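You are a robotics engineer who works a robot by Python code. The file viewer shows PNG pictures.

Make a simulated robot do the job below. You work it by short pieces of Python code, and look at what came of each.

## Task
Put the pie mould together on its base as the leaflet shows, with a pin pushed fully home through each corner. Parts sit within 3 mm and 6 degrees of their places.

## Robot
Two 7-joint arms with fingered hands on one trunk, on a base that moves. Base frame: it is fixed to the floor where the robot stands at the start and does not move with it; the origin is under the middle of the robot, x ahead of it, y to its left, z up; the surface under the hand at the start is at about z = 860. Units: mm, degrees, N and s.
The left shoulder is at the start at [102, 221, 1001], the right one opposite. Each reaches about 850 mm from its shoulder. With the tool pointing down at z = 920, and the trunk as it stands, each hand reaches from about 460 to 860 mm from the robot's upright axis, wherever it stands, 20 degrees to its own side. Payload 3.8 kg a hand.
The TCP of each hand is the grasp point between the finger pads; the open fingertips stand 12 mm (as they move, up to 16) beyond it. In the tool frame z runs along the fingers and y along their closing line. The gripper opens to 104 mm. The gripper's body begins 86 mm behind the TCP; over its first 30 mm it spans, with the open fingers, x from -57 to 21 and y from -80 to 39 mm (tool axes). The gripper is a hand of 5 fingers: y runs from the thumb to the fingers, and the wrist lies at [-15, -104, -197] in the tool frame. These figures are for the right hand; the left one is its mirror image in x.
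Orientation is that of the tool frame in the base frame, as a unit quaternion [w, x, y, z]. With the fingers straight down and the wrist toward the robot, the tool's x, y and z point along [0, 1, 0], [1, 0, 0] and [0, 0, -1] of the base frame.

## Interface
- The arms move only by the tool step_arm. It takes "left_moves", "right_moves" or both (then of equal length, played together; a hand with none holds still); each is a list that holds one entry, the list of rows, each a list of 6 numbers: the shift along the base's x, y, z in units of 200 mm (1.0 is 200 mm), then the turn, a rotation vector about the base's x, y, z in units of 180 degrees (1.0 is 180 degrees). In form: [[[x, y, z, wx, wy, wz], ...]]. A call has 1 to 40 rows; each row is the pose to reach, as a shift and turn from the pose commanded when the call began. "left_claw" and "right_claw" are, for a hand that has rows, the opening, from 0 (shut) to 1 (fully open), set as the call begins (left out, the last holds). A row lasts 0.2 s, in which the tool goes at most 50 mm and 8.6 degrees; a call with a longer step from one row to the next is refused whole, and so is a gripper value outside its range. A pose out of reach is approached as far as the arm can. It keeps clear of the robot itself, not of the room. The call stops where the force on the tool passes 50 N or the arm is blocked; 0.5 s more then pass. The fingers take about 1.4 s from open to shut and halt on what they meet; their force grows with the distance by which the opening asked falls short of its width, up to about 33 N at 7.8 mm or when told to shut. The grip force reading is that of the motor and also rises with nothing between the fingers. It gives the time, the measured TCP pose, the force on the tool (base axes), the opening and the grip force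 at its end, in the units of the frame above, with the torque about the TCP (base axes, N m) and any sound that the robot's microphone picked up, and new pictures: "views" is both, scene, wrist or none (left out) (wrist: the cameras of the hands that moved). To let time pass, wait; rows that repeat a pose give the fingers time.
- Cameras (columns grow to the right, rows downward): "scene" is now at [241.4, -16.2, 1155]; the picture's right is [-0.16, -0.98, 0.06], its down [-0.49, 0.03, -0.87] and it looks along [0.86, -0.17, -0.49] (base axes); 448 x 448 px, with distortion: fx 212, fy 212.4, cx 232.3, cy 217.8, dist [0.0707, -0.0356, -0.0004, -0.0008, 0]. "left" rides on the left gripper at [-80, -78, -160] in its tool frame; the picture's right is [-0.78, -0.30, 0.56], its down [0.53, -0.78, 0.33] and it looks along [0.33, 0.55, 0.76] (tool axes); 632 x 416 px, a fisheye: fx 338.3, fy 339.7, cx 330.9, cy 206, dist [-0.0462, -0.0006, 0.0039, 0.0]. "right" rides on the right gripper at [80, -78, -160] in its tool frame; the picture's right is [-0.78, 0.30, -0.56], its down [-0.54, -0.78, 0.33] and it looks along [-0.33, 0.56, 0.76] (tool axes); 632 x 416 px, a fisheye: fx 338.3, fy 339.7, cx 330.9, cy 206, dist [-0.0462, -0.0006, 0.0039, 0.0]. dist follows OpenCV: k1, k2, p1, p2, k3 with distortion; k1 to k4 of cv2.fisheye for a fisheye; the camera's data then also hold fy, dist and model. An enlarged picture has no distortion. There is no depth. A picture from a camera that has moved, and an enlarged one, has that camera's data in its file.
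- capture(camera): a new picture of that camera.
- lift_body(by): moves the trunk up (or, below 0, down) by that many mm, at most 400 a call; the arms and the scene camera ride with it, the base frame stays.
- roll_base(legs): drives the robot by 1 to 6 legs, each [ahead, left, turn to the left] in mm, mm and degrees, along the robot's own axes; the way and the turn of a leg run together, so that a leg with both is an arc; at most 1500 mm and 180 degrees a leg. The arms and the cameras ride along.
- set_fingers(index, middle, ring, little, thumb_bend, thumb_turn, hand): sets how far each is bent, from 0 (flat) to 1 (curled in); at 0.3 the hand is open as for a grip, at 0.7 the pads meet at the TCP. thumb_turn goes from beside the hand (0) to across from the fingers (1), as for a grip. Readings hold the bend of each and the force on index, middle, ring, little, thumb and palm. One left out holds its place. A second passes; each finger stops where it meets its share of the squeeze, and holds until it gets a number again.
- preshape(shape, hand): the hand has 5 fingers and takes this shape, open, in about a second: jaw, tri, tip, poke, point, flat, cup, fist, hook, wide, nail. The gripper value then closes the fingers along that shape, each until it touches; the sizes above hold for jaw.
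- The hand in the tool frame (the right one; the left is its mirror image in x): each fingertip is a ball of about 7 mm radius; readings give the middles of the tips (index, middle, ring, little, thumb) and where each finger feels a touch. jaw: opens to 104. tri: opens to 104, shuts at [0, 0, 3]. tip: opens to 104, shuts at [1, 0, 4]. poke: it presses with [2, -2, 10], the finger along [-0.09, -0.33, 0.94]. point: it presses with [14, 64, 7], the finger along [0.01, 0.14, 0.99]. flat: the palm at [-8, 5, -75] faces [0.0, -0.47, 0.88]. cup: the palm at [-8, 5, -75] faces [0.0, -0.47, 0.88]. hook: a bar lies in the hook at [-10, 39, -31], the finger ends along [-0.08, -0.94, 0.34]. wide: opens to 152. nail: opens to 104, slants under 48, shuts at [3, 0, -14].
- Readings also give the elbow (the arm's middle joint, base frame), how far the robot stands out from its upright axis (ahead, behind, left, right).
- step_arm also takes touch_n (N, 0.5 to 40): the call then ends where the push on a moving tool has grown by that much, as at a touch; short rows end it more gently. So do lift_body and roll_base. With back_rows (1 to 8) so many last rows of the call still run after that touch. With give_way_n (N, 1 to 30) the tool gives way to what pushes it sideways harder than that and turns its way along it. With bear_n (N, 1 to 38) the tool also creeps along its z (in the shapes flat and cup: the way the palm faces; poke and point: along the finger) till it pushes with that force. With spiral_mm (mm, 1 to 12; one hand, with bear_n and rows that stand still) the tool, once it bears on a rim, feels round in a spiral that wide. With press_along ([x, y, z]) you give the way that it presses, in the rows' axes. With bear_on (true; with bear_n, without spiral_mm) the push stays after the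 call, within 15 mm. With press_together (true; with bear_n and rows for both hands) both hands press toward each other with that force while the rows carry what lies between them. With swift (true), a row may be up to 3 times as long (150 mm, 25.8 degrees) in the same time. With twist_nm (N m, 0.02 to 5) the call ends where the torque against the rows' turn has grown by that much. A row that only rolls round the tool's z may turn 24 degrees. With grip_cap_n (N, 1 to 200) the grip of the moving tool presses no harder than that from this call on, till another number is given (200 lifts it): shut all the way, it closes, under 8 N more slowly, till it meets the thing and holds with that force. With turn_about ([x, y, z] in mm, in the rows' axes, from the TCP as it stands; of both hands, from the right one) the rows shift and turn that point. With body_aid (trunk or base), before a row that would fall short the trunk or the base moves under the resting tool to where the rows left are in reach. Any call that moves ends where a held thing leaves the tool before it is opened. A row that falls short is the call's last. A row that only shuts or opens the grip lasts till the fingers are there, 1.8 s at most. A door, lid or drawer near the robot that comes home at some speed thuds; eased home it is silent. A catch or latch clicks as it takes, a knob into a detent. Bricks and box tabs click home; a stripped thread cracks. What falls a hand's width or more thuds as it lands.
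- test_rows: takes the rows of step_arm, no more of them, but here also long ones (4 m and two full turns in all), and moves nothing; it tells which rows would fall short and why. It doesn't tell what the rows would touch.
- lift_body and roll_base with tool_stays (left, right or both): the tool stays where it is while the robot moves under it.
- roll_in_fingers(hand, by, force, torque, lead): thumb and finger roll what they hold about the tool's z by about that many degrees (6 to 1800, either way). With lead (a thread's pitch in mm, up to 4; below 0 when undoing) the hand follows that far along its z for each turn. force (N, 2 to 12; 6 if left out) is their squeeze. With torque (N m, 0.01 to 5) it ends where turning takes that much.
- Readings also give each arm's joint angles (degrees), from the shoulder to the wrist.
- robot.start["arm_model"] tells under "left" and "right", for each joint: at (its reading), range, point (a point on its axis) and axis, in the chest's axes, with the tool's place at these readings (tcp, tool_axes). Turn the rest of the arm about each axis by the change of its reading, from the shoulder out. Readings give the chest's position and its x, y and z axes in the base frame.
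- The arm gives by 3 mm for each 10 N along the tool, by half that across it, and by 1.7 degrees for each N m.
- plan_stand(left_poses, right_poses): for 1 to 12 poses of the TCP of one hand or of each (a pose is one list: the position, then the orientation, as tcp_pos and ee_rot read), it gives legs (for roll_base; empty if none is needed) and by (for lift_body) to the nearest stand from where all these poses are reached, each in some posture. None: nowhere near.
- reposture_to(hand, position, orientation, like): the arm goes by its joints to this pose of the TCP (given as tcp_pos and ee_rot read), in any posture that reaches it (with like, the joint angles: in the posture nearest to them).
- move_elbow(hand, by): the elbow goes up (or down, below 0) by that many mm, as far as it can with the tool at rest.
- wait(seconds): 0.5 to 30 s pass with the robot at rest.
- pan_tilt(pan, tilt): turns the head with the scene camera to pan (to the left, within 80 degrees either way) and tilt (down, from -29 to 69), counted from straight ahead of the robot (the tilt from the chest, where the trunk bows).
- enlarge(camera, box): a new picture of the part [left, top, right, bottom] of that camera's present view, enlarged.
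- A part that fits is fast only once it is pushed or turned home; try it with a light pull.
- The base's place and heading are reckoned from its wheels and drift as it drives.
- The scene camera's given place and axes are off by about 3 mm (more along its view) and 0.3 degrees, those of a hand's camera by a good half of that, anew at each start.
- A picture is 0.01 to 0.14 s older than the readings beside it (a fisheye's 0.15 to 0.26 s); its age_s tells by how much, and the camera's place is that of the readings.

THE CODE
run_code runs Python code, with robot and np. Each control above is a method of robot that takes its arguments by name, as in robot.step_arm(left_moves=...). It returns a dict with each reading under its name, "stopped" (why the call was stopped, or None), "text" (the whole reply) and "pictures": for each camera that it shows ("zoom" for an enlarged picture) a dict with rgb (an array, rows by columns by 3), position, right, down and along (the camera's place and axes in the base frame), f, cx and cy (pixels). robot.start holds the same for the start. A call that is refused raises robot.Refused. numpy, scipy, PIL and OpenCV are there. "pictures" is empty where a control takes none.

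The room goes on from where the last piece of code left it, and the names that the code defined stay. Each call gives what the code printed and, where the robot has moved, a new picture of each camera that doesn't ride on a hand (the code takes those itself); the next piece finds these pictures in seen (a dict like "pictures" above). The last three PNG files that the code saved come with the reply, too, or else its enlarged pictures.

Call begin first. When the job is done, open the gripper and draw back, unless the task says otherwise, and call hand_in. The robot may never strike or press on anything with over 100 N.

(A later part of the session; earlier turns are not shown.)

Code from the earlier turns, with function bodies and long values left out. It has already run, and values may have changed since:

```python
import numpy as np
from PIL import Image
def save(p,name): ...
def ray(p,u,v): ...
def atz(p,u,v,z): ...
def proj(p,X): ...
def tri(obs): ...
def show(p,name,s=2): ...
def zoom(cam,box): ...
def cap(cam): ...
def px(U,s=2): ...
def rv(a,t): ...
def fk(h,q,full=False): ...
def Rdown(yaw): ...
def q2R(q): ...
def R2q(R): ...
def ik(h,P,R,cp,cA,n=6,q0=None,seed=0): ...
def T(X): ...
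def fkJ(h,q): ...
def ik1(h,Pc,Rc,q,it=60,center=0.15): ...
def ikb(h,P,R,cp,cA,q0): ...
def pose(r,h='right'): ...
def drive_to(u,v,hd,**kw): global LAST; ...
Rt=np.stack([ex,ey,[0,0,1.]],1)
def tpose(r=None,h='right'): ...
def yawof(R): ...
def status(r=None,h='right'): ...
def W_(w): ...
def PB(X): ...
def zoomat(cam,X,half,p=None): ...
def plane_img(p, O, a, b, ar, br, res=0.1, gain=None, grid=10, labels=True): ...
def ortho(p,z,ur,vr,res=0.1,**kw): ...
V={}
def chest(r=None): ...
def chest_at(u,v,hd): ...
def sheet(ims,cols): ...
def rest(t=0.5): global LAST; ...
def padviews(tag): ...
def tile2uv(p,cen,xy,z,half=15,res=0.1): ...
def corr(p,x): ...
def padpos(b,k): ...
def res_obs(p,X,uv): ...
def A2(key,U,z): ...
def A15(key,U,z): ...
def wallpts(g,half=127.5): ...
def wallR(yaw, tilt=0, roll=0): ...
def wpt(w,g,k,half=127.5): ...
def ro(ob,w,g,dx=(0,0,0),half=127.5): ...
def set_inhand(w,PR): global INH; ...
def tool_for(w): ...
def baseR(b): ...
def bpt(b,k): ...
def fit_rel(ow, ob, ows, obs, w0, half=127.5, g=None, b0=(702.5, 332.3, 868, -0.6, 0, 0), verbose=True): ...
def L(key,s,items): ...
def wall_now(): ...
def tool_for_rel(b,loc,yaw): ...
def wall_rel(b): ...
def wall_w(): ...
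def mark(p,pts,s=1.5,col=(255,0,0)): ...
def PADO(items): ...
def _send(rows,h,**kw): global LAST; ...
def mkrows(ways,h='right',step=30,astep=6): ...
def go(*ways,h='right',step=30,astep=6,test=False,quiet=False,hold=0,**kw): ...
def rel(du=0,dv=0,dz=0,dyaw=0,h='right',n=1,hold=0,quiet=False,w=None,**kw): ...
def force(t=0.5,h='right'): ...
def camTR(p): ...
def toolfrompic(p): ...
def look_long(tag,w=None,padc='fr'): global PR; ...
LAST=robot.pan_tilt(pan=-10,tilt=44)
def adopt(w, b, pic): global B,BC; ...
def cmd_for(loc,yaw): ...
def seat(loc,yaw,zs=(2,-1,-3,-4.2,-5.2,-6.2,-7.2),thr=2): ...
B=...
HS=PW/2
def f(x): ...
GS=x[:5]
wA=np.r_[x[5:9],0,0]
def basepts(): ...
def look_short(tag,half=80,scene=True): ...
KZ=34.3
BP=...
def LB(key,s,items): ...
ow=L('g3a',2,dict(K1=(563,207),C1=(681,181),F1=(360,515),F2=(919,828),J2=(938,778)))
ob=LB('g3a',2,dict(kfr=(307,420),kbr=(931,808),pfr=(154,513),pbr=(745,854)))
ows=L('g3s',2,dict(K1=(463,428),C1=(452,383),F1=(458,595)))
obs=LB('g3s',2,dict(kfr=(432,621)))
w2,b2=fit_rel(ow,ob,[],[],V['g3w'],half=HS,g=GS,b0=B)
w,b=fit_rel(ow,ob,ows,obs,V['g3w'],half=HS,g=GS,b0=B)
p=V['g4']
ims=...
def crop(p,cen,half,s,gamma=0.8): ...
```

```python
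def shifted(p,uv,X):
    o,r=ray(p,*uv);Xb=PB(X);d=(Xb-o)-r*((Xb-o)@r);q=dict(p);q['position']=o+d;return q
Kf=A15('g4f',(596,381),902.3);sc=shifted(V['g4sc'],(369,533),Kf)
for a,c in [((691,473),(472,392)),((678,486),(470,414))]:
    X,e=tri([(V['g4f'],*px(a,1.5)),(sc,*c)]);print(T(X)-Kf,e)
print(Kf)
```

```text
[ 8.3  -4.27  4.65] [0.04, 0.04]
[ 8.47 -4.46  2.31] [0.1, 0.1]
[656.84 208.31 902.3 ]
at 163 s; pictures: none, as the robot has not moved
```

```python
rel(du=-1.3,dv=-1.2,w=(0,1.0,0),hold=2,quiet=True);force()
def local_look(tag,Kp,zs=None):
    p=cap('right');V[tag]=p
    V[tag+'f']=zoomat('right',(656,207,895),42,p);V[tag+'b']=zoomat('right',(747,207,895),42,p)
    V[tag+'s']=zoomat('scene',(660,208,905),37);V[tag+'sc']=crop(V[tag+'s'],(224,224),60,6)
    sheet([ortho(V[tag+'f'],902.3,(646,676),(194,224),0.05,grid=5),ortho(V[tag+'b'],902.3,(730,760),(194,224),0.05,grid=5)],2).save('z0.png');show(V[tag+'sc'],'z1.png',1)
local_look('g5',None)
```

```text
mean F [ 0.   -0.18 -0.47] M [ 0.    0.   -0.03] z 964.9 []
at 164 s; pictures: scene, z0.png, z1.png
```

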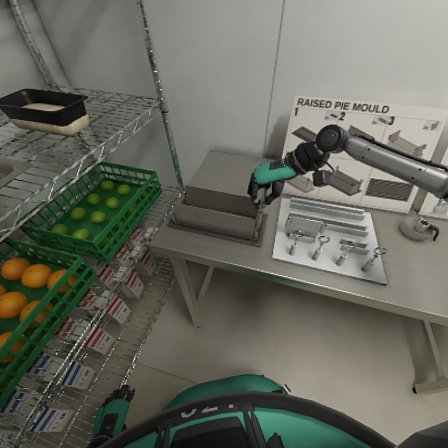

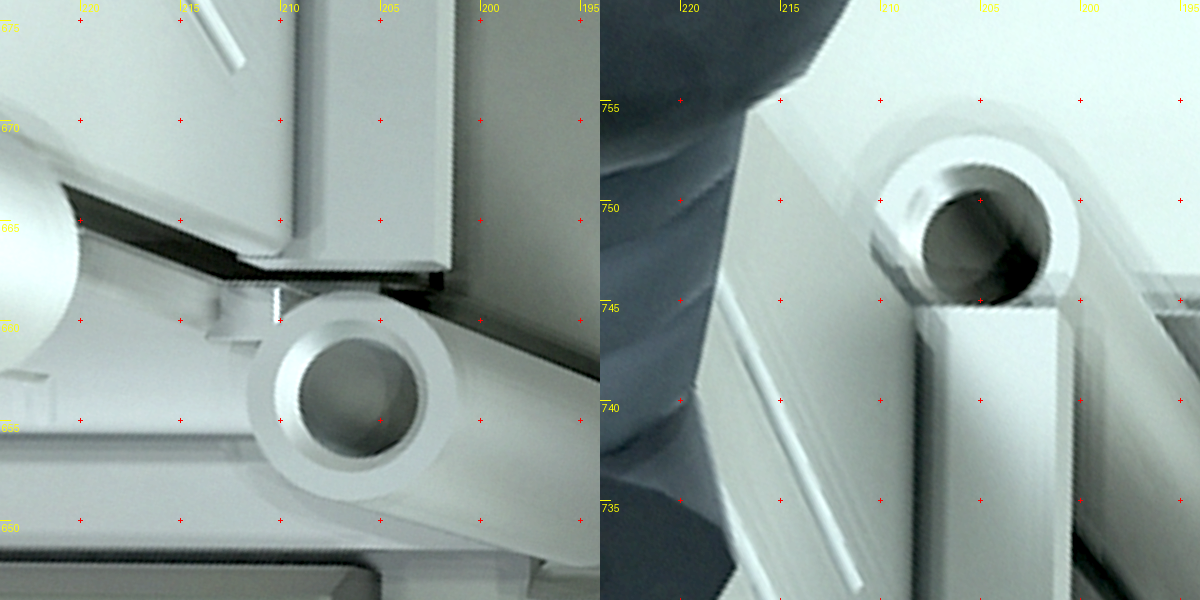

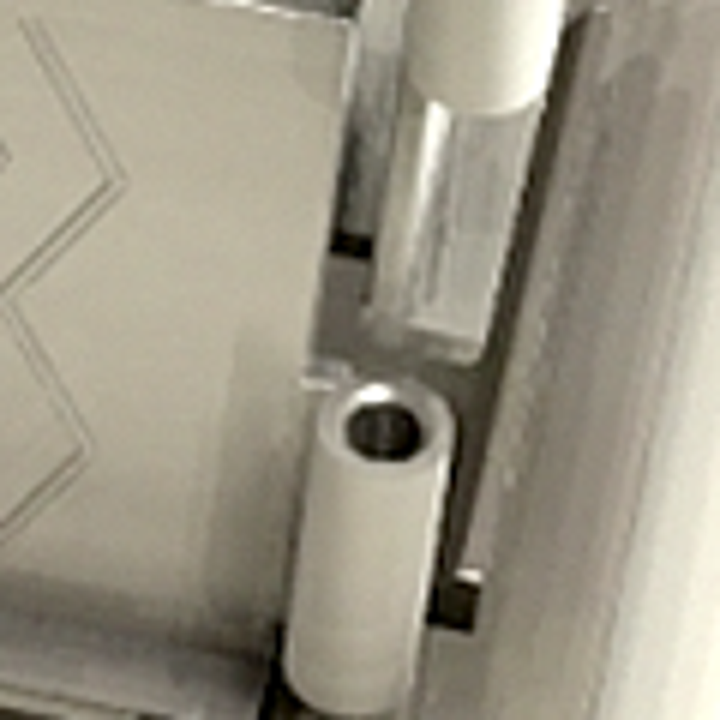

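```python
rel(du=0.2,quiet=True)
for dz in [-2,-2,-2,-3,-5,-6]:
    rel(dz=dz,n=max(1,int(abs(dz)/2)),quiet=True);F=force()
    if F[2]>0.8 or np.hypot(F[0],F[1])>1.5: print('contact');break
p=look_short('g6',95)
```

```text
mean F [-0.22  0.21 -0.5 ] M [-0.04  0.01  0.01] z 962.2 []
   mean F [-0.31 -0.05 -0.54] M [ 0.01 -0.01  0.  ] z 961.7 []
   mean F [-0.67  0.01 -0.42] M [-0.    0.01  0.  ] z 958.0 []
   mean F [-0.24  0.03 -0.7 ] M [-0.01  0.05 -0.03] z 957.1 []
   mean F [ 0.34 -0.08 -0.88] M [-0.04 -0.01 -0.01] z 951.7 []
   mean F [-0.08 -0.38 -0.49] M [0.   0.   0.03] z 944.5 []
{'K1': (592, 199), 'C1': (706, 182), 'F1': (341, 488), 'F2': (882, 811), 'J1': (370, 438), 'J2': (898, 761), 'fr': (261, 468), 'br': (856, 815), 'kfr': (360, 383), 'kbr': (1005, 776)}
{'K1': (462, 404), 'K2': (526, 135), 'C1': (450, 360), 'C2': (506, 132), 'F1': (451, 591), 'F2': (502, 363), 'J1': (423, 585), 'J2': (476, 358), 'fr': (412, 661), 'br': (474, 393), 'kfr': (425, 573), 'kbr': (488, 303)}
at 171 s; pictures: scene, z0.png, z1.png
```

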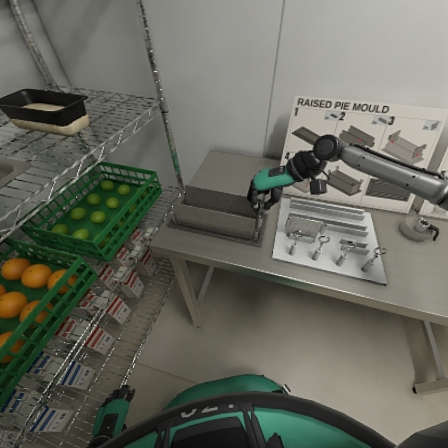

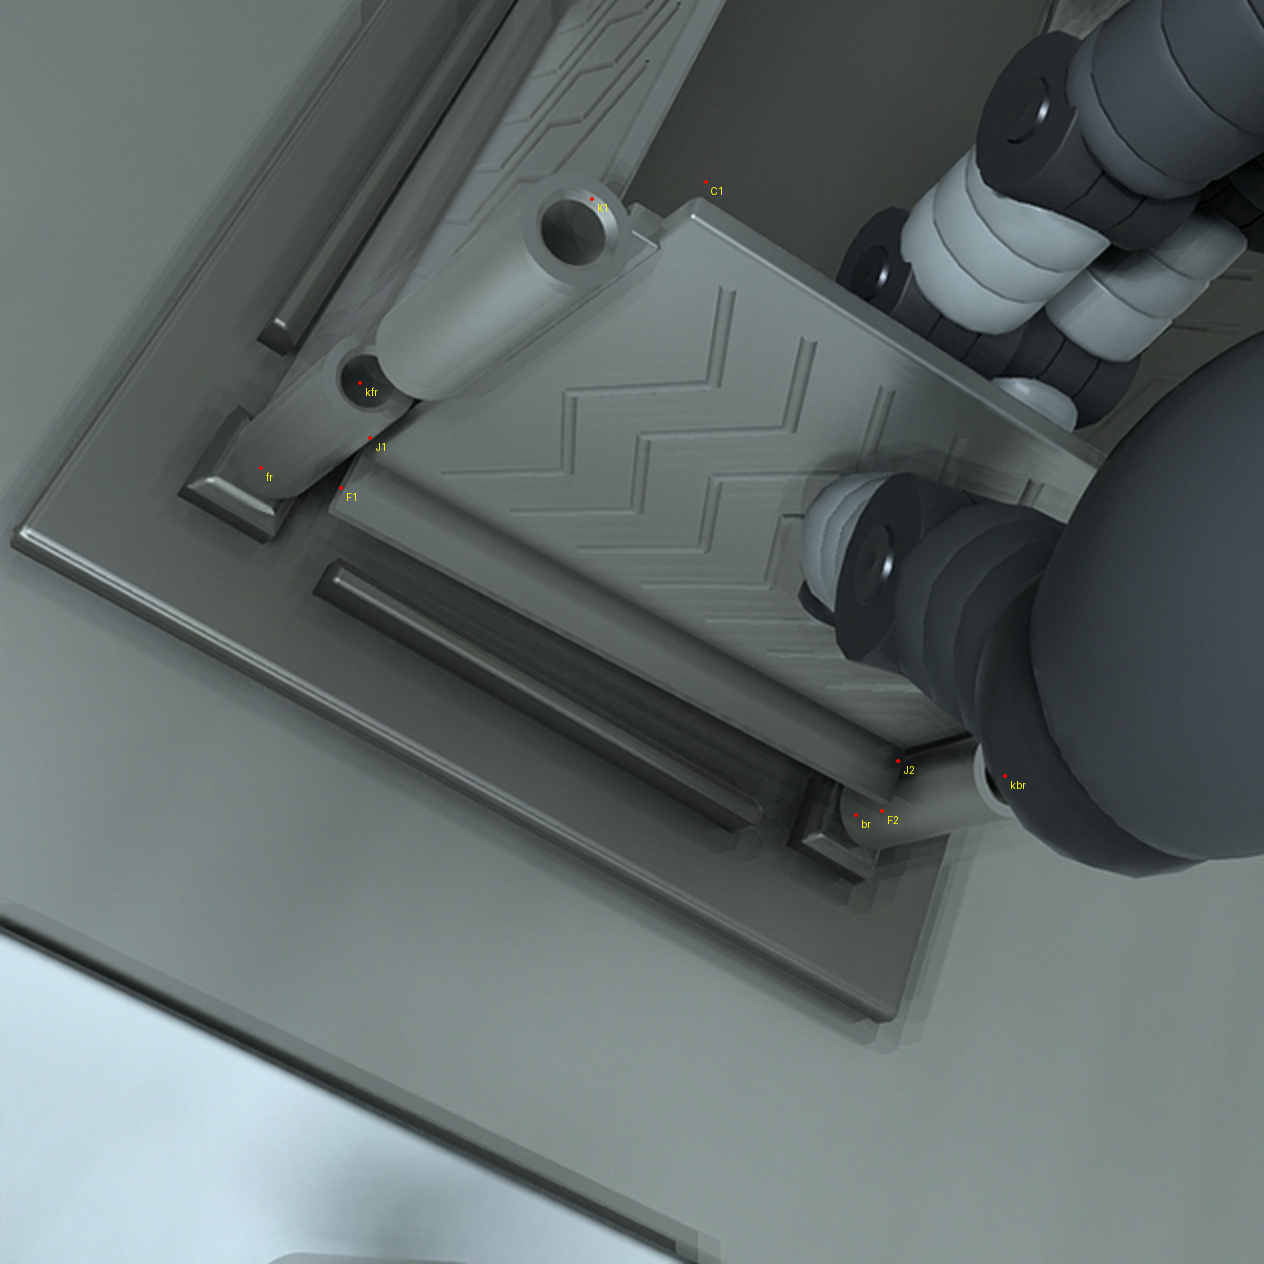

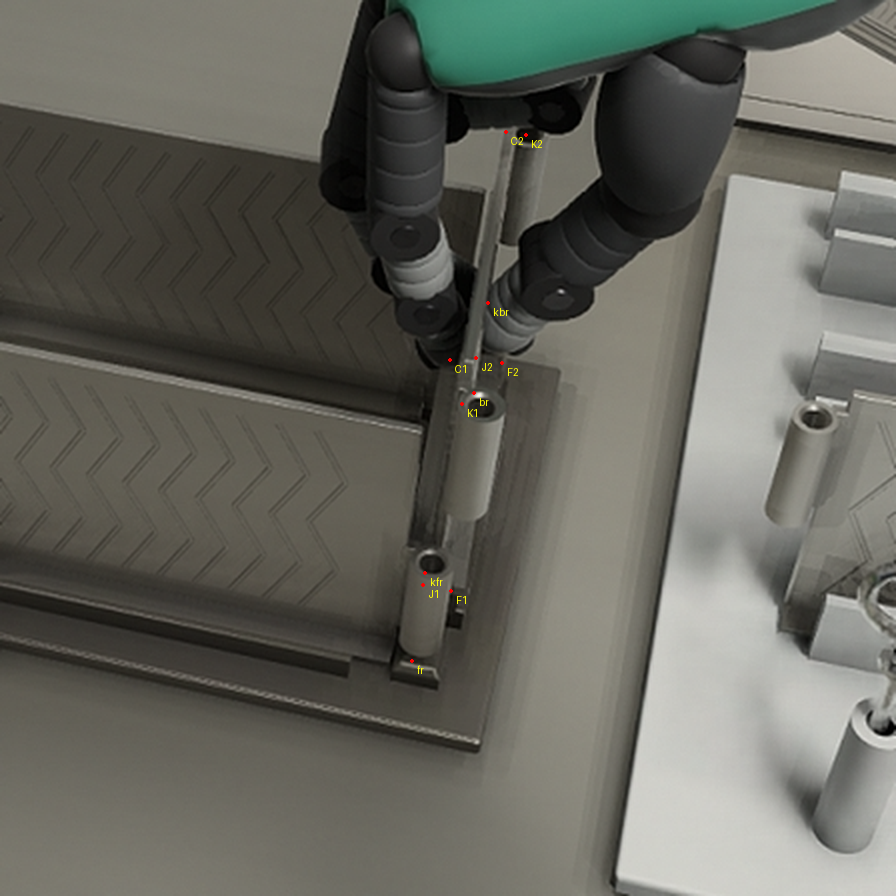

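```python
BP.update(kfr=(-46.1,-127.2,KZ),kbr=(46.2,-127.2,KZ))
ow=L('g6a',2,dict(K1=(577,234),C1=(696,202),F1=(336,504),F2=(889,801),J2=(900,752)))
ob=LB('g6a',2,dict(kfr=(367,380),pfr=(210,480),pbr=(819,834)))
ows=L('g6s',2,dict(K1=(481,405),C1=(470,361),K2=(526,135)));obs=LB('g6s',2,dict(kfr=(432,563)))
w2,b2=fit_rel(ow,ob,[],[],V['g6w'],half=HS,g=GS,b0=B)
w,b=fit_rel(ow,ob,ows,obs,V['g6w'],half=HS,g=GS,b0=B);print(LAST['right_fingertips'],LAST['right_finger forces'])
```

```text
wall [700.64 208.66 886.55  91.93  -0.75   0.9 ] base [702.76 334.04 865.99  -0.69  -0.29   0.3 ] scene [0. 0. 0. 0. 0. 0.]
res [ 0.18 -0.49 -0.16  0.47 -0.06  0.07 -0.22  0.13  0.27 -0.18 -0.23  0.18  0.13 -0.2   0.1   0.03]
wall in base frame [  -0.71 -125.49   19.92] yaw 92.62 up [ 0.64 -0.99 57.29]
wall [700.76 208.8  886.2   91.93  -0.69   0.85] base [702.41 333.81 866.63  -0.61  -0.28   0.48] scene [-3.68 -1.08 -6.77 -0.18  0.14 -0.05]
res [ 0.14 -0.48 -0.23  0.49 -0.01  0.11 -0.25  0.1   0.24 -0.2  -0.14  0.17  0.06 -0.23  0.19  0.06  0.13 -0.16 -0.22  0.05  0.07 -0.05  0.02  0.16]
wall in base frame [  -0.48 -125.11   18.96] yaw 92.54 up [ 0.4  -0.93 57.29]
[[7.8, 4.5, 3.1], [-7.4, 3.9, 2.3], [-24.7, -4.3, -66.0], [-36.9, -5.5, -71.1], [-0.6, -7.5, 2.0]] [13.0, 14.3, 0.0, 0.1, 27.2, 0.0]
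at 171 s; pictures: none, as the robot has not moved
```

```python
adopt(w,b,V['g6'])
def keep_u(loc,yaw):  # target pose, in which the wall's place along its own length stays as it is now
    return cmd_for(loc,yaw)
go(cmd_for((-0.3,-124.2,17),90),step=1.5,astep=1,quiet=True);force()
for z in (11,6):
    go(cmd_for((-0.3,-123.6,z),90),step=2,quiet=True);F=force()
    if F[2]>0.8 or np.hypot(F[0],F[1])>1.5: print('contact');break
p=look_short('g7',95)
```

```text
mean F [ 0.13 -0.29 -0.77] M [-0.01  0.01 -0.02] z 942.6 []
   mean F [-0.08  0.14 -0.98] M [-0.03 -0.01 -0.02] z 937.2 []
   mean F [ 0.3   0.26 -0.89] M [ 0.02 -0.02 -0.02] z 932.8 []
{'K1': (580, 216), 'C1': (694, 195), 'F1': (338, 491), 'F2': (887, 786), 'J1': (365, 439), 'J2': (902, 735), 'fr': (271, 446), 'br': (897, 788), 'kfr': (377, 360), 'kbr': (1056, 751)}
{'K1': (461, 419), 'K2': (524, 149), 'C1': (448, 376), 'C2': (504, 146), 'F1': (452, 599), 'F2': (503, 371), 'J1': (425, 594), 'J2': (478, 366), 'fr': (428, 640), 'br': (490, 373), 'kfr': (441, 552), 'kbr': (505, 283)}
at 176 s; pictures: scene, z0.png, z1.png
```

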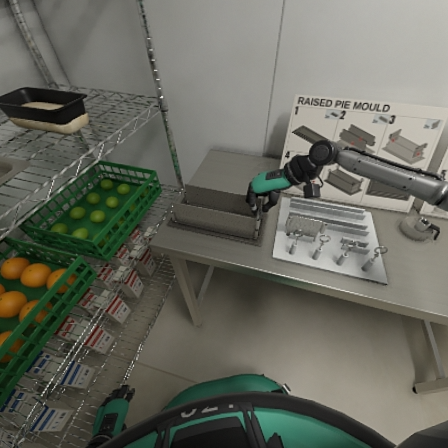

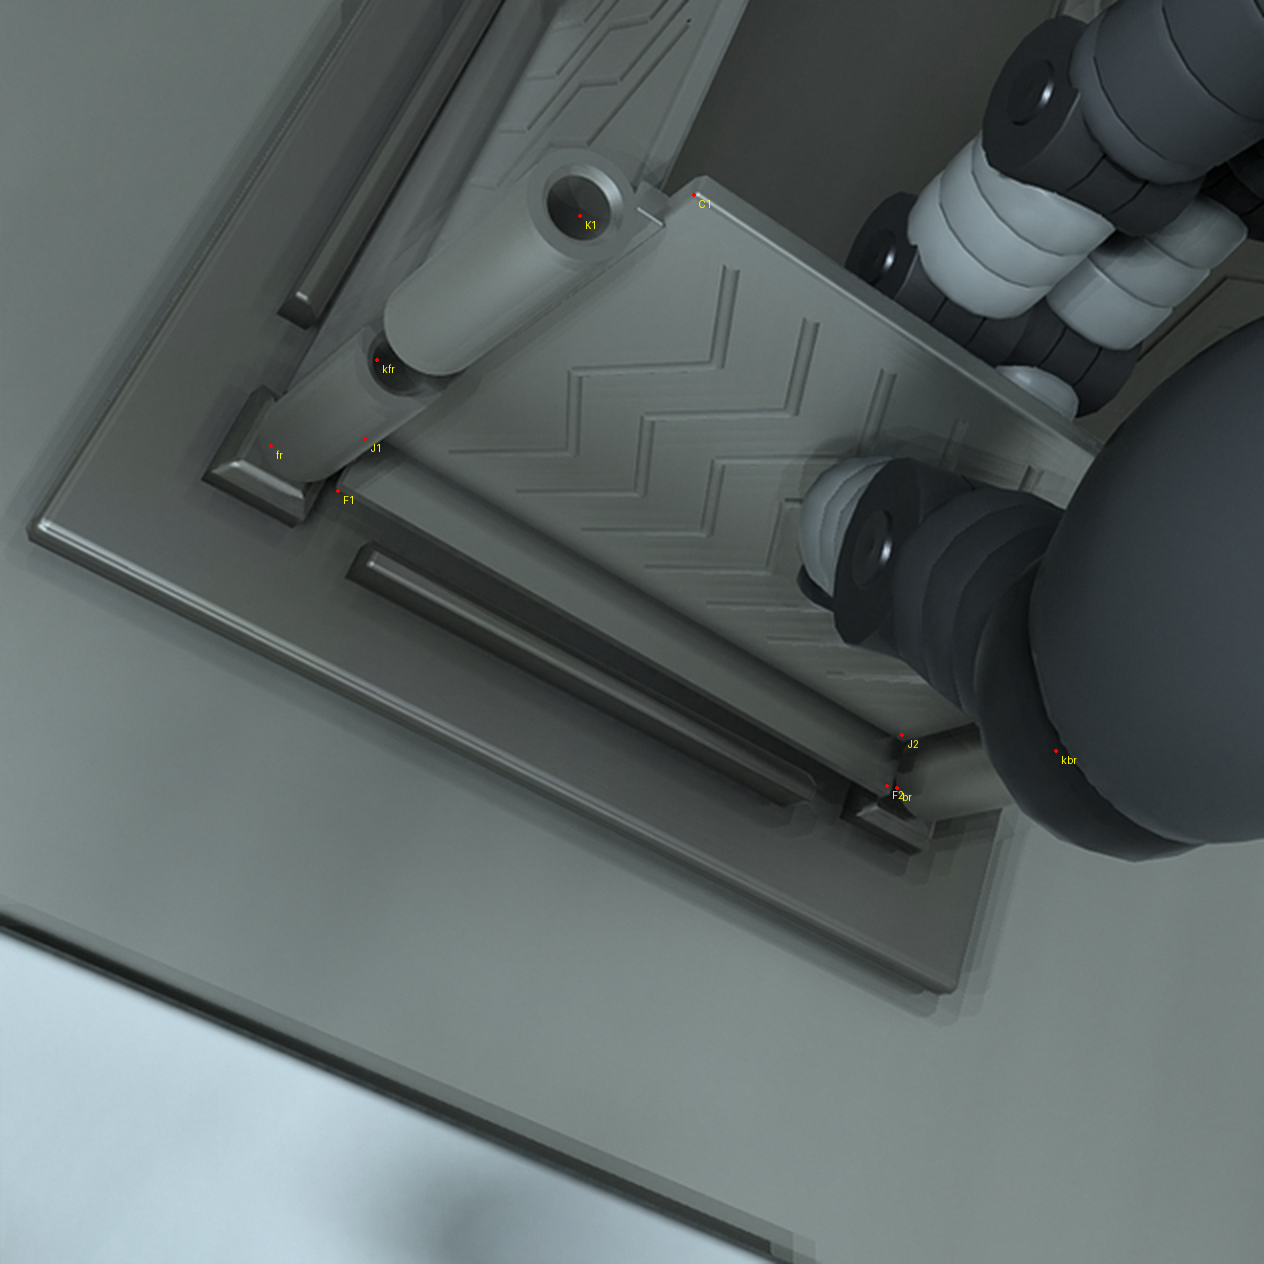

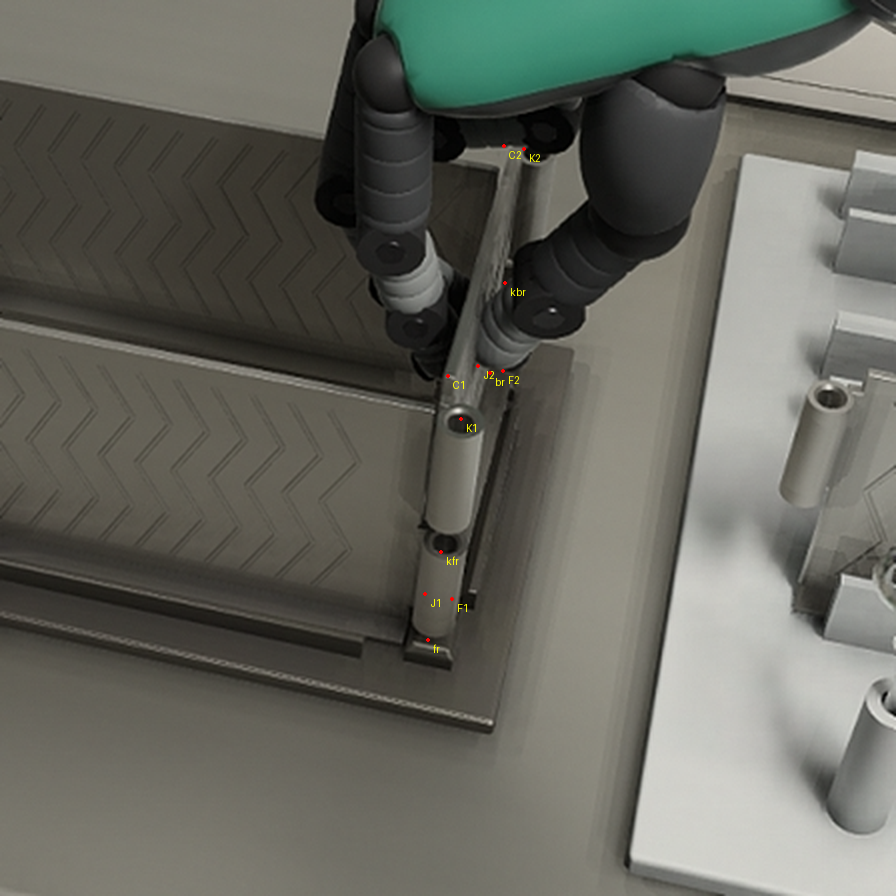

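```python
def tobase(key,U,s,b,zl):
    o,r=ray(V[key],*px(U,s));Rb=baseR(b);o=Rb.T@(Rt.T@o-b[:3]);r=Rb.T@(Rt.T@r);return tuple((o+r*(zl-o[2])/r[2]).round(2))
BP['Pf']=tobase('g6a',(26,533),2,B,-4.4);BP['Pb']=tobase('g6a',(887,1013),2,B,-4.4);BP['Rf']=tobase('g6a',(338,576),2,B,0);print(BP['Pf'],BP['Pb'],BP['Rf'])
ow=L('g7a',2,dict(K1=(582,205),C1=(702,180),F1=(343,483),F2=(886,790),J2=(900,740)))
ob=LB('g7a',2,dict(pfr=(235,465),pbr=(872,808),Pf=(44,525),Pb=(950,985),Rf=(372,563)))
ows=L('g7s',2,dict(K1=(461,422),C1=(448,377),K2=(533,152)));obs=LB('g7s',2,dict(kfr=(445,542)))
w2,b2=fit_rel(ow,ob,[],[],V['g7w'],half=HS,g=GS,b0=B)
w,b=fit_rel(ow,ob,ows,obs,V['g7w'],half=HS,g=GS,b0=B);print(LAST['right_fingertips'],LAST['right_finger forces'])
```

```text
(np.float64(-64.29), np.float64(-145.98), np.float64(-4.4)) (np.float64(62.96), np.float64(-146.15), np.float64(-4.4)) (np.float64(-31.51), np.float64(-134.04), np.float64(0.0))
wall [702.17 211.08 873.41  88.56   0.7    0.42] base [704.14 334.16 867.    -0.66  -0.04  -0.04] scene [0. 0. 0. 0. 0. 0.]
res [ 0.29 -0.25 -0.27  0.26 -0.08  0.   -0.05  0.03  0.12 -0.04 -0.02 -0.12  0.4  -0.1   0.08  0.34 -0.34  0.14 -0.11 -0.29]
wall in base frame [  -0.55 -123.11    6.31] yaw 89.22 up [ 0.47  0.65 57.29]
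wall [702.21 211.12 873.31  88.52   0.64   0.36] base [703.83 334.02 867.19  -0.57  -0.18   0.28] scene [-2.08 -2.93 -4.6  -0.33 -0.   -0.47]
res [ 0.2  -0.22 -0.37  0.3  -0.07 -0.01 -0.06  0.04  0.11 -0.03  0.02 -0.17  0.45 -0.1   0.05  0.32 -0.32  0.16 -0.03 -0.3  -0.18 -0.3   0.09  0.07 -0.04 -0.02
  0.12  0.25]
wall in base frame [  -0.44 -122.93    5.73] yaw 89.08 up [ 0.09  0.45 57.3 ]
[[7.4, 4.3, 3.4], [-7.6, 3.4, 3.4], [-24.7, -4.3, -66.0], [-36.9, -5.5, -71.1], [0.1, -8.1, 2.6]] [12.8, 14.5, 0.0, 0.1, 27.2, 0.1]
at 176 s; pictures: none, as the robot has not moved
```

```python
adopt(w,b,V['g7'])
def seat(loc,yaw,zs=(2,-1,-3,-4.2,-5.2,-6.2,-7.2),thr=2):
    for z in zs:
        go(cmd_for((loc[0],loc[1],z),yaw),step=1.5,astep=1,quiet=True);print(z,end='');F=force()
        if F[2]>thr or np.hypot(F[0],F[1])>3: break
    return F
seat((-0.3,-122.9),89.8)
p=look_short('g8',95)
```

```text
2   mean F [-0.41 -0.06 -0.56] M [-0.01  0.02  0.  ] z 926.2 []
-1   mean F [-0.35  0.25 -0.96] M [-0.02  0.02 -0.01] z 925.6 []
-3   mean F [-0.33  0.34 -0.66] M [ 0.04 -0.02  0.02] z 923.1 []
-4.2   mean F [-0.18  0.44  0.35] M [-0.02  0.05  0.01] z 922.5 []
-5.2   mean F [0.15 0.31 2.62] M [-0.   -0.02 -0.01] z 922.3 []
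{'K1': (584, 209), 'C1': (698, 190), 'F1': (342, 490), 'F2': (886, 798), 'J1': (369, 439), 'J2': (901, 747), 'fr': (306, 420), 'br': (944, 781), 'kfr': (423, 324), 'kbr': (1116, 740)}
{'K1': (457, 424), 'K2': (525, 153), 'C1': (446, 381), 'C2': (505, 151), 'F1': (449, 597), 'F2': (503, 370), 'J1': (422, 592), 'J2': (478, 365), 'fr': (429, 611), 'br': (491, 344), 'kfr': (442, 523), 'kbr': (506, 253)}
at 181 s; pictures: scene, z0.png, z1.png
```

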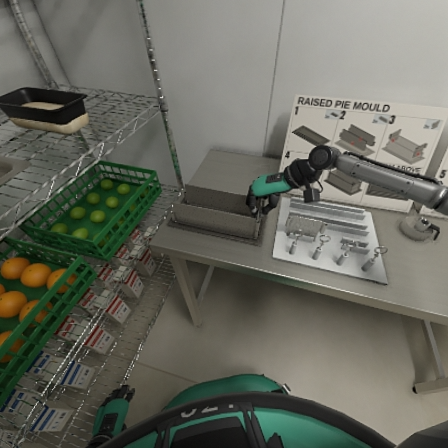

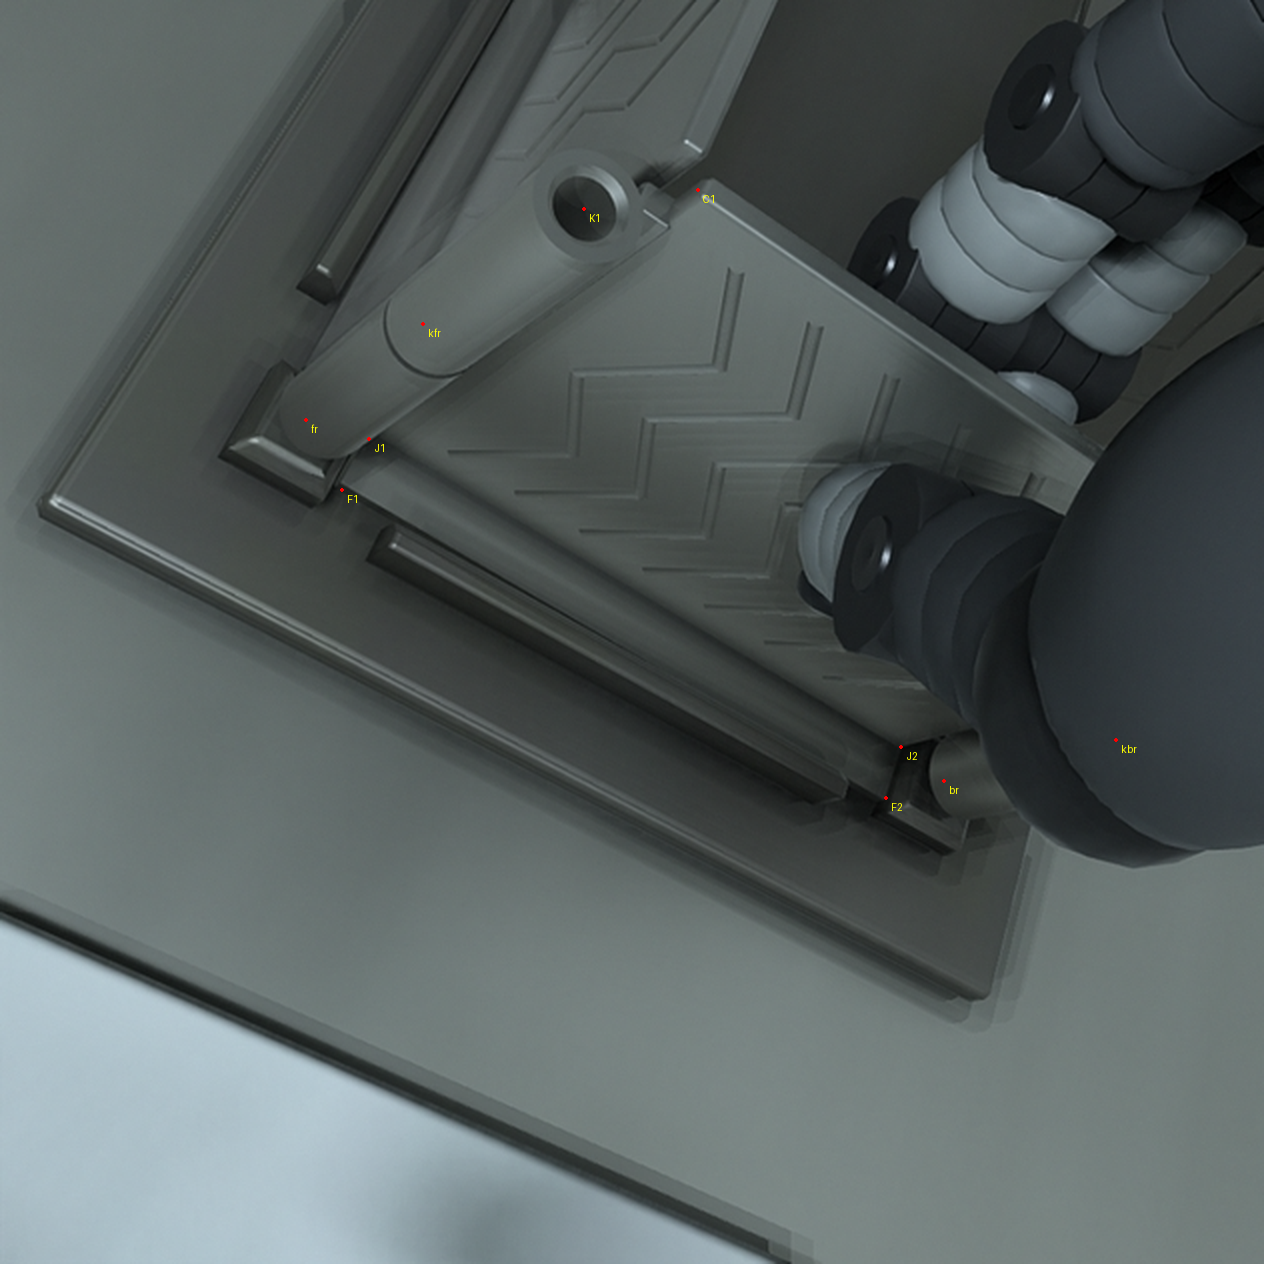

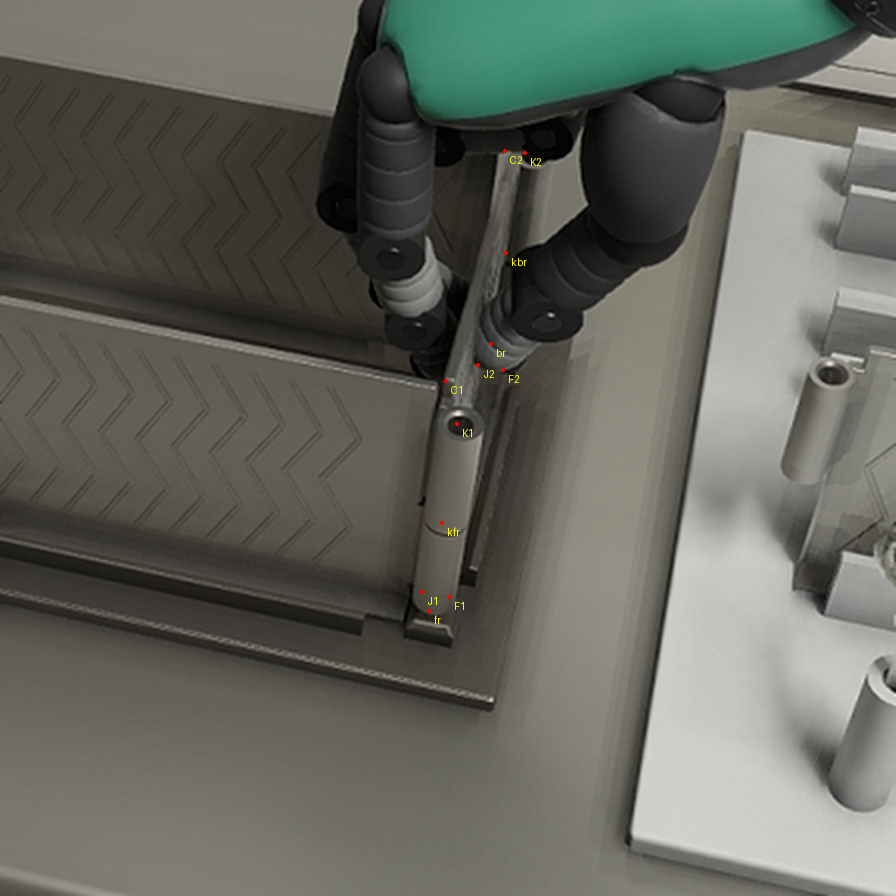

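```python
rel(dz=0.8,quiet=True)
rel(right_claw=0.2,hold=5)
rel(dz=45,n=4,quiet=True)
go((760,285,1010,90));rest()
p=cap('right');V['h2']=p;show(p,'z0.png',1.5)
V['h2f']=zoomat('right',(656,207,920),35,p);V['h2b']=zoomat('right',(749,207,920),35,p)
sheet([Image.fromarray(V['h2f']['rgb']),Image.fromarray(V['h2b']['rgb'])],2).save('z1.png')
```

```text
P [702.42 212.85 922.2 ] yaw 90.78 zax [  0.09   5.03 -57.08] F [ 1.   -0.37  0.2 ] M [-0.03  0.01  0.  ] w 22.9 gf 0.0 stop None
   q [61.7, 56.3, -67.7, 95.4, 98.0, -51.7, -40.4] elb [ 530.97 -176.48 1136.7 ] ff [0.0, 0.0, 0.1, 0.0, 0.1, 0.0]
P [ 760.29  285.42 1012.9 ] yaw 90.21 zax [  0.09   0.13 -57.3 ] F [0.25 0.2  0.6 ] M [ 0.02 -0.03 -0.01] w 22.9 gf 0.1 stop None
   q [77.7, 37.2, -67.5, 74.2, 94.9, -67.4, -35.6] elb [ 574.33  -78.29 1169.5 ] ff [0.0, 0.0, 0.0, 0.0, 0.1, 0.0]
at 188 s; pictures: scene, z0.png, z1.png
```

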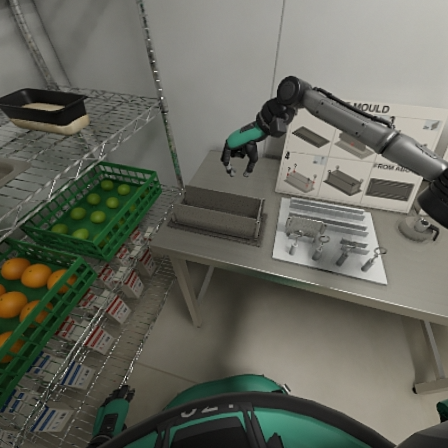

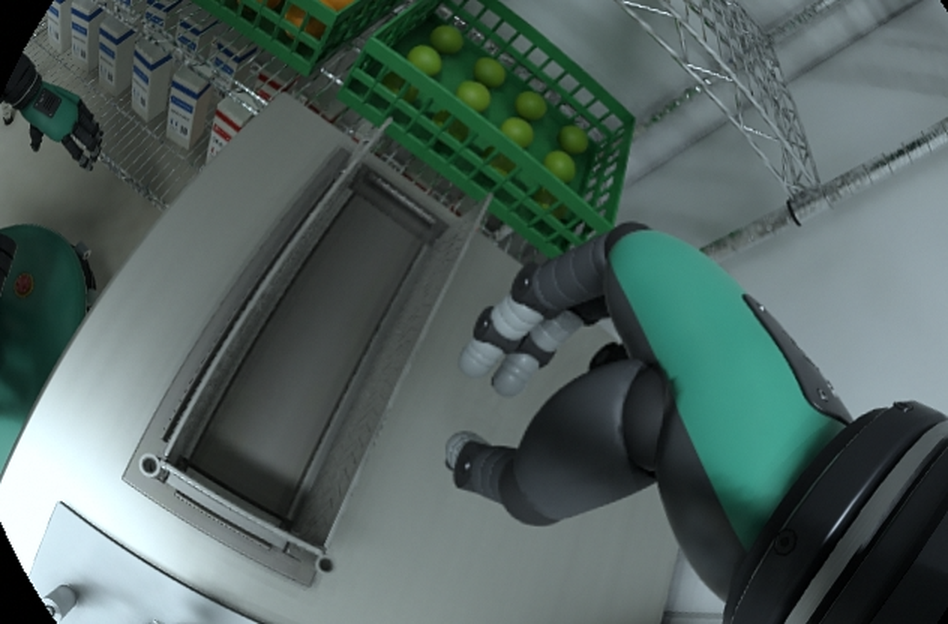

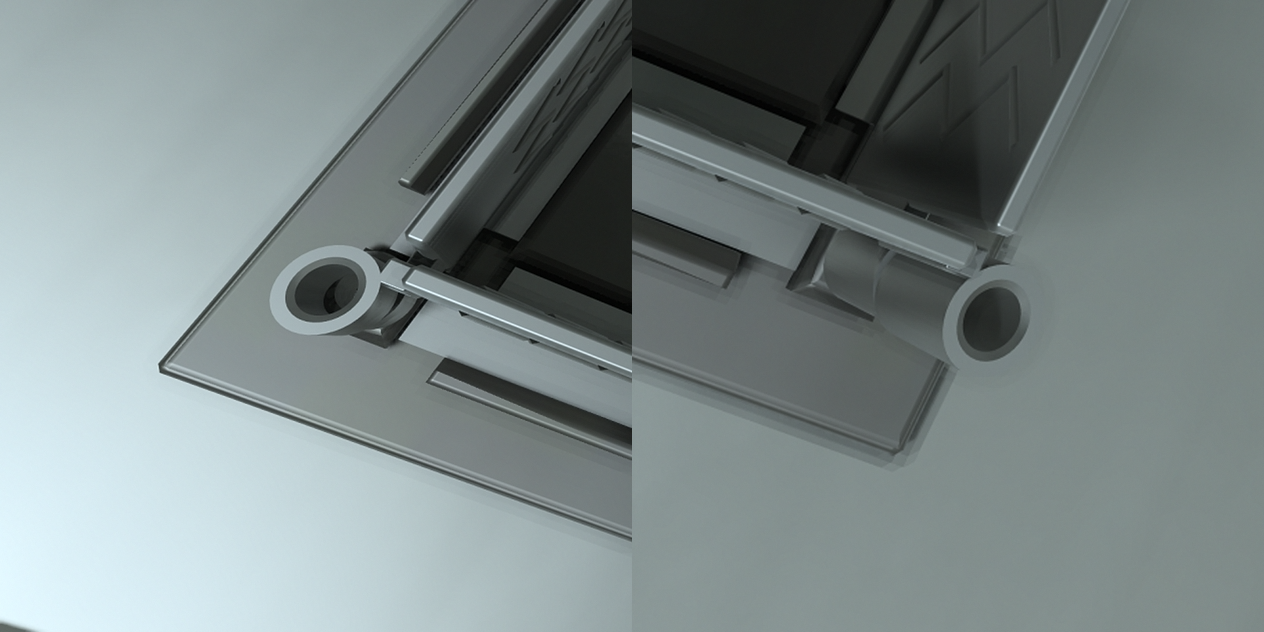

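```python
ways=[(770,350,1010,50),(775,400,1000,10)]
if go(*ways,test=True):
    go(*ways);rest()
    p=cap('right');V['h3']=p;show(p,'z0.png',1.5)
    V['h3f']=zoomat('right',(658,460,895),40,p);V['h3b']=zoomat('right',(750,460,895),40,p)
    ims=[ortho(V['h3f'],868,(643,675),(444,476),0.08,grid=5),ortho(V['h3b'],868,(734,766),(444,476),0.08,grid=5),ortho(V['h3f'],902.3,(643,675),(444,476),0.08,grid=5),ortho(V['h3b'],902.3,(732,764),(444,476),0.08,grid=5)]
    sheet(ims,2).resize((1200,1200),Image.LANCZOS).save('z1.png');print(T(p['position']))
```

```text
every row is in reach
P [ 773.51  402.57 1002.7 ] yaw 9.76 zax [  0.46  -0.13 -57.3 ] F [ 0.41  0.05 -0.7 ] M [0.01 0.   0.01] w 22.9 gf 0.0 stop None
   q [85.5, 11.1, -81.4, 64.4, 44.8, -78.4, 69.3] elb [ 563.84   57.16 1187.3 ] ff [0.1, 0.1, 0.0, 0.0, 0.0, 0.0]
[ 681.82  467.75 1162.1 ]
at 191 s; pictures: scene, z0.png, z1.png
```

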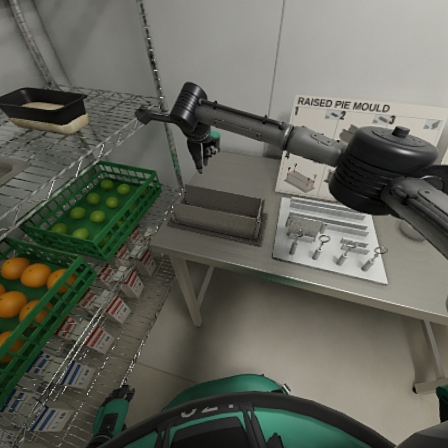

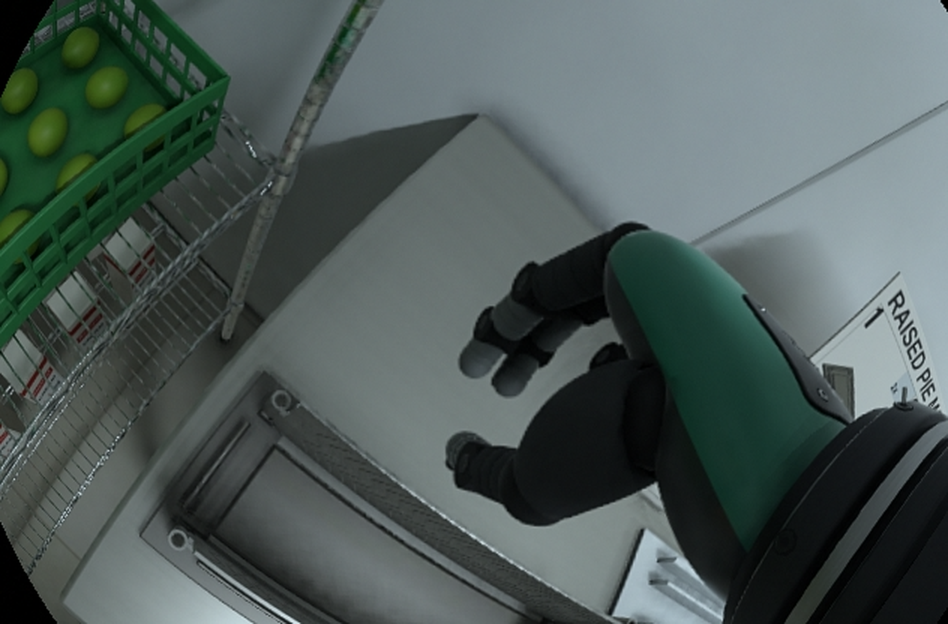

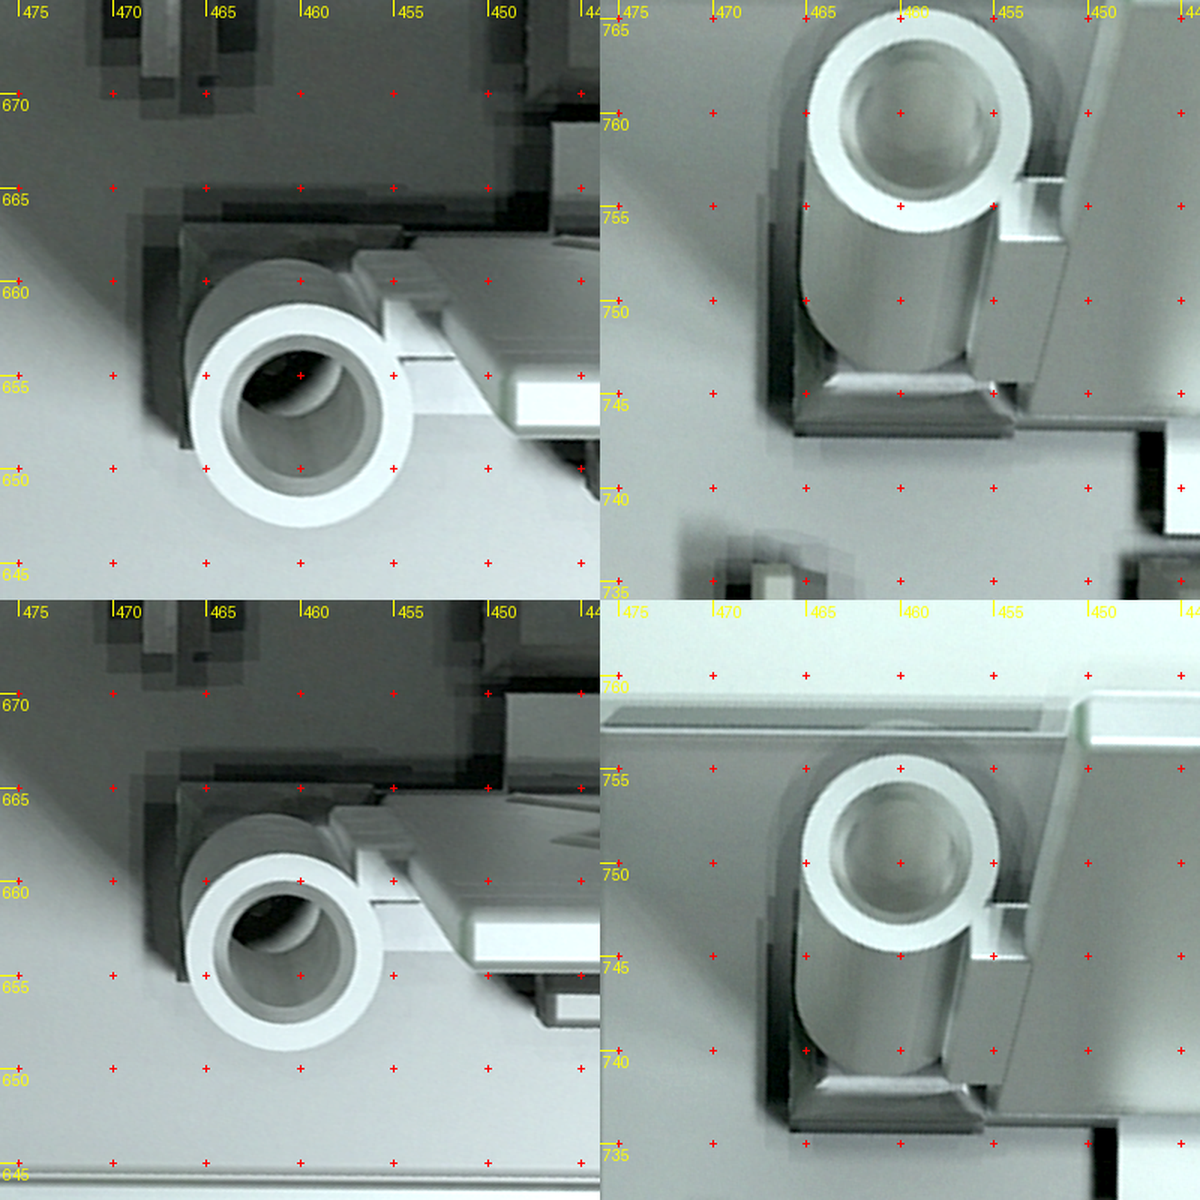

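```python
go((730,280,1040,80),(715,200,1040,110))
ways=[(700,120,1030,150),(691,84,1010,179.5)]
if go(*ways,(691,84,925,179.5),test=True):
    go(*ways,right_claw=0.28,hold=2);rest()
    p=cap('right');V['i1']=p;show(p,'z0.png',1.5)
    V['i1a']=zoomat('right',(692,84,905),75,p)
    mark(V['i1a'],{k:wpt(wA,GS,k,HS) for k in wallpts(GS)},2).save('z1.png')
```

```text
P [ 714.07  201.01 1040.9 ] yaw 110.26 zax [  0.23   0.7  -57.3 ] F [ 0.13 -0.06 -1.4 ] M [ 0.    0.   -0.03] w 22.9 gf 0.0 stop None
   q [76.6, 50.5, -63.9, 85.8, 108.2, -79.1, -54.6] elb [ 560.23 -145.31 1177.2 ] ff [0.0, 0.1, 0.0, 0.0, 0.1, 0.0]
every row is in reach
P [ 690.46   85.06 1011.1 ] yaw 179.78 zax [ -0.35   0.1  -57.3 ] F [-0.09 -0.04  0.4 ] M [ 0.   -0.01  0.01] w 31.0 gf 0.0 stop None
   q [86.3, 49.7, -81.8, 76.6, 115.6, -113.6, -122.3] elb [ 562.93 -134.35 1201.1 ] ff [0.0, 0.1, 0.0, 0.0, 0.1, 0.1]
{'K1': (1197, 676), 'K2': (453, 271), 'C1': (1162, 684), 'C2': (511, 333), 'F1': (882, 675), 'F2': (347, 400), 'J1': (862, 724), 'J2': (318, 449)}
at 199 s; pictures: scene, z0.png, z1.png
```

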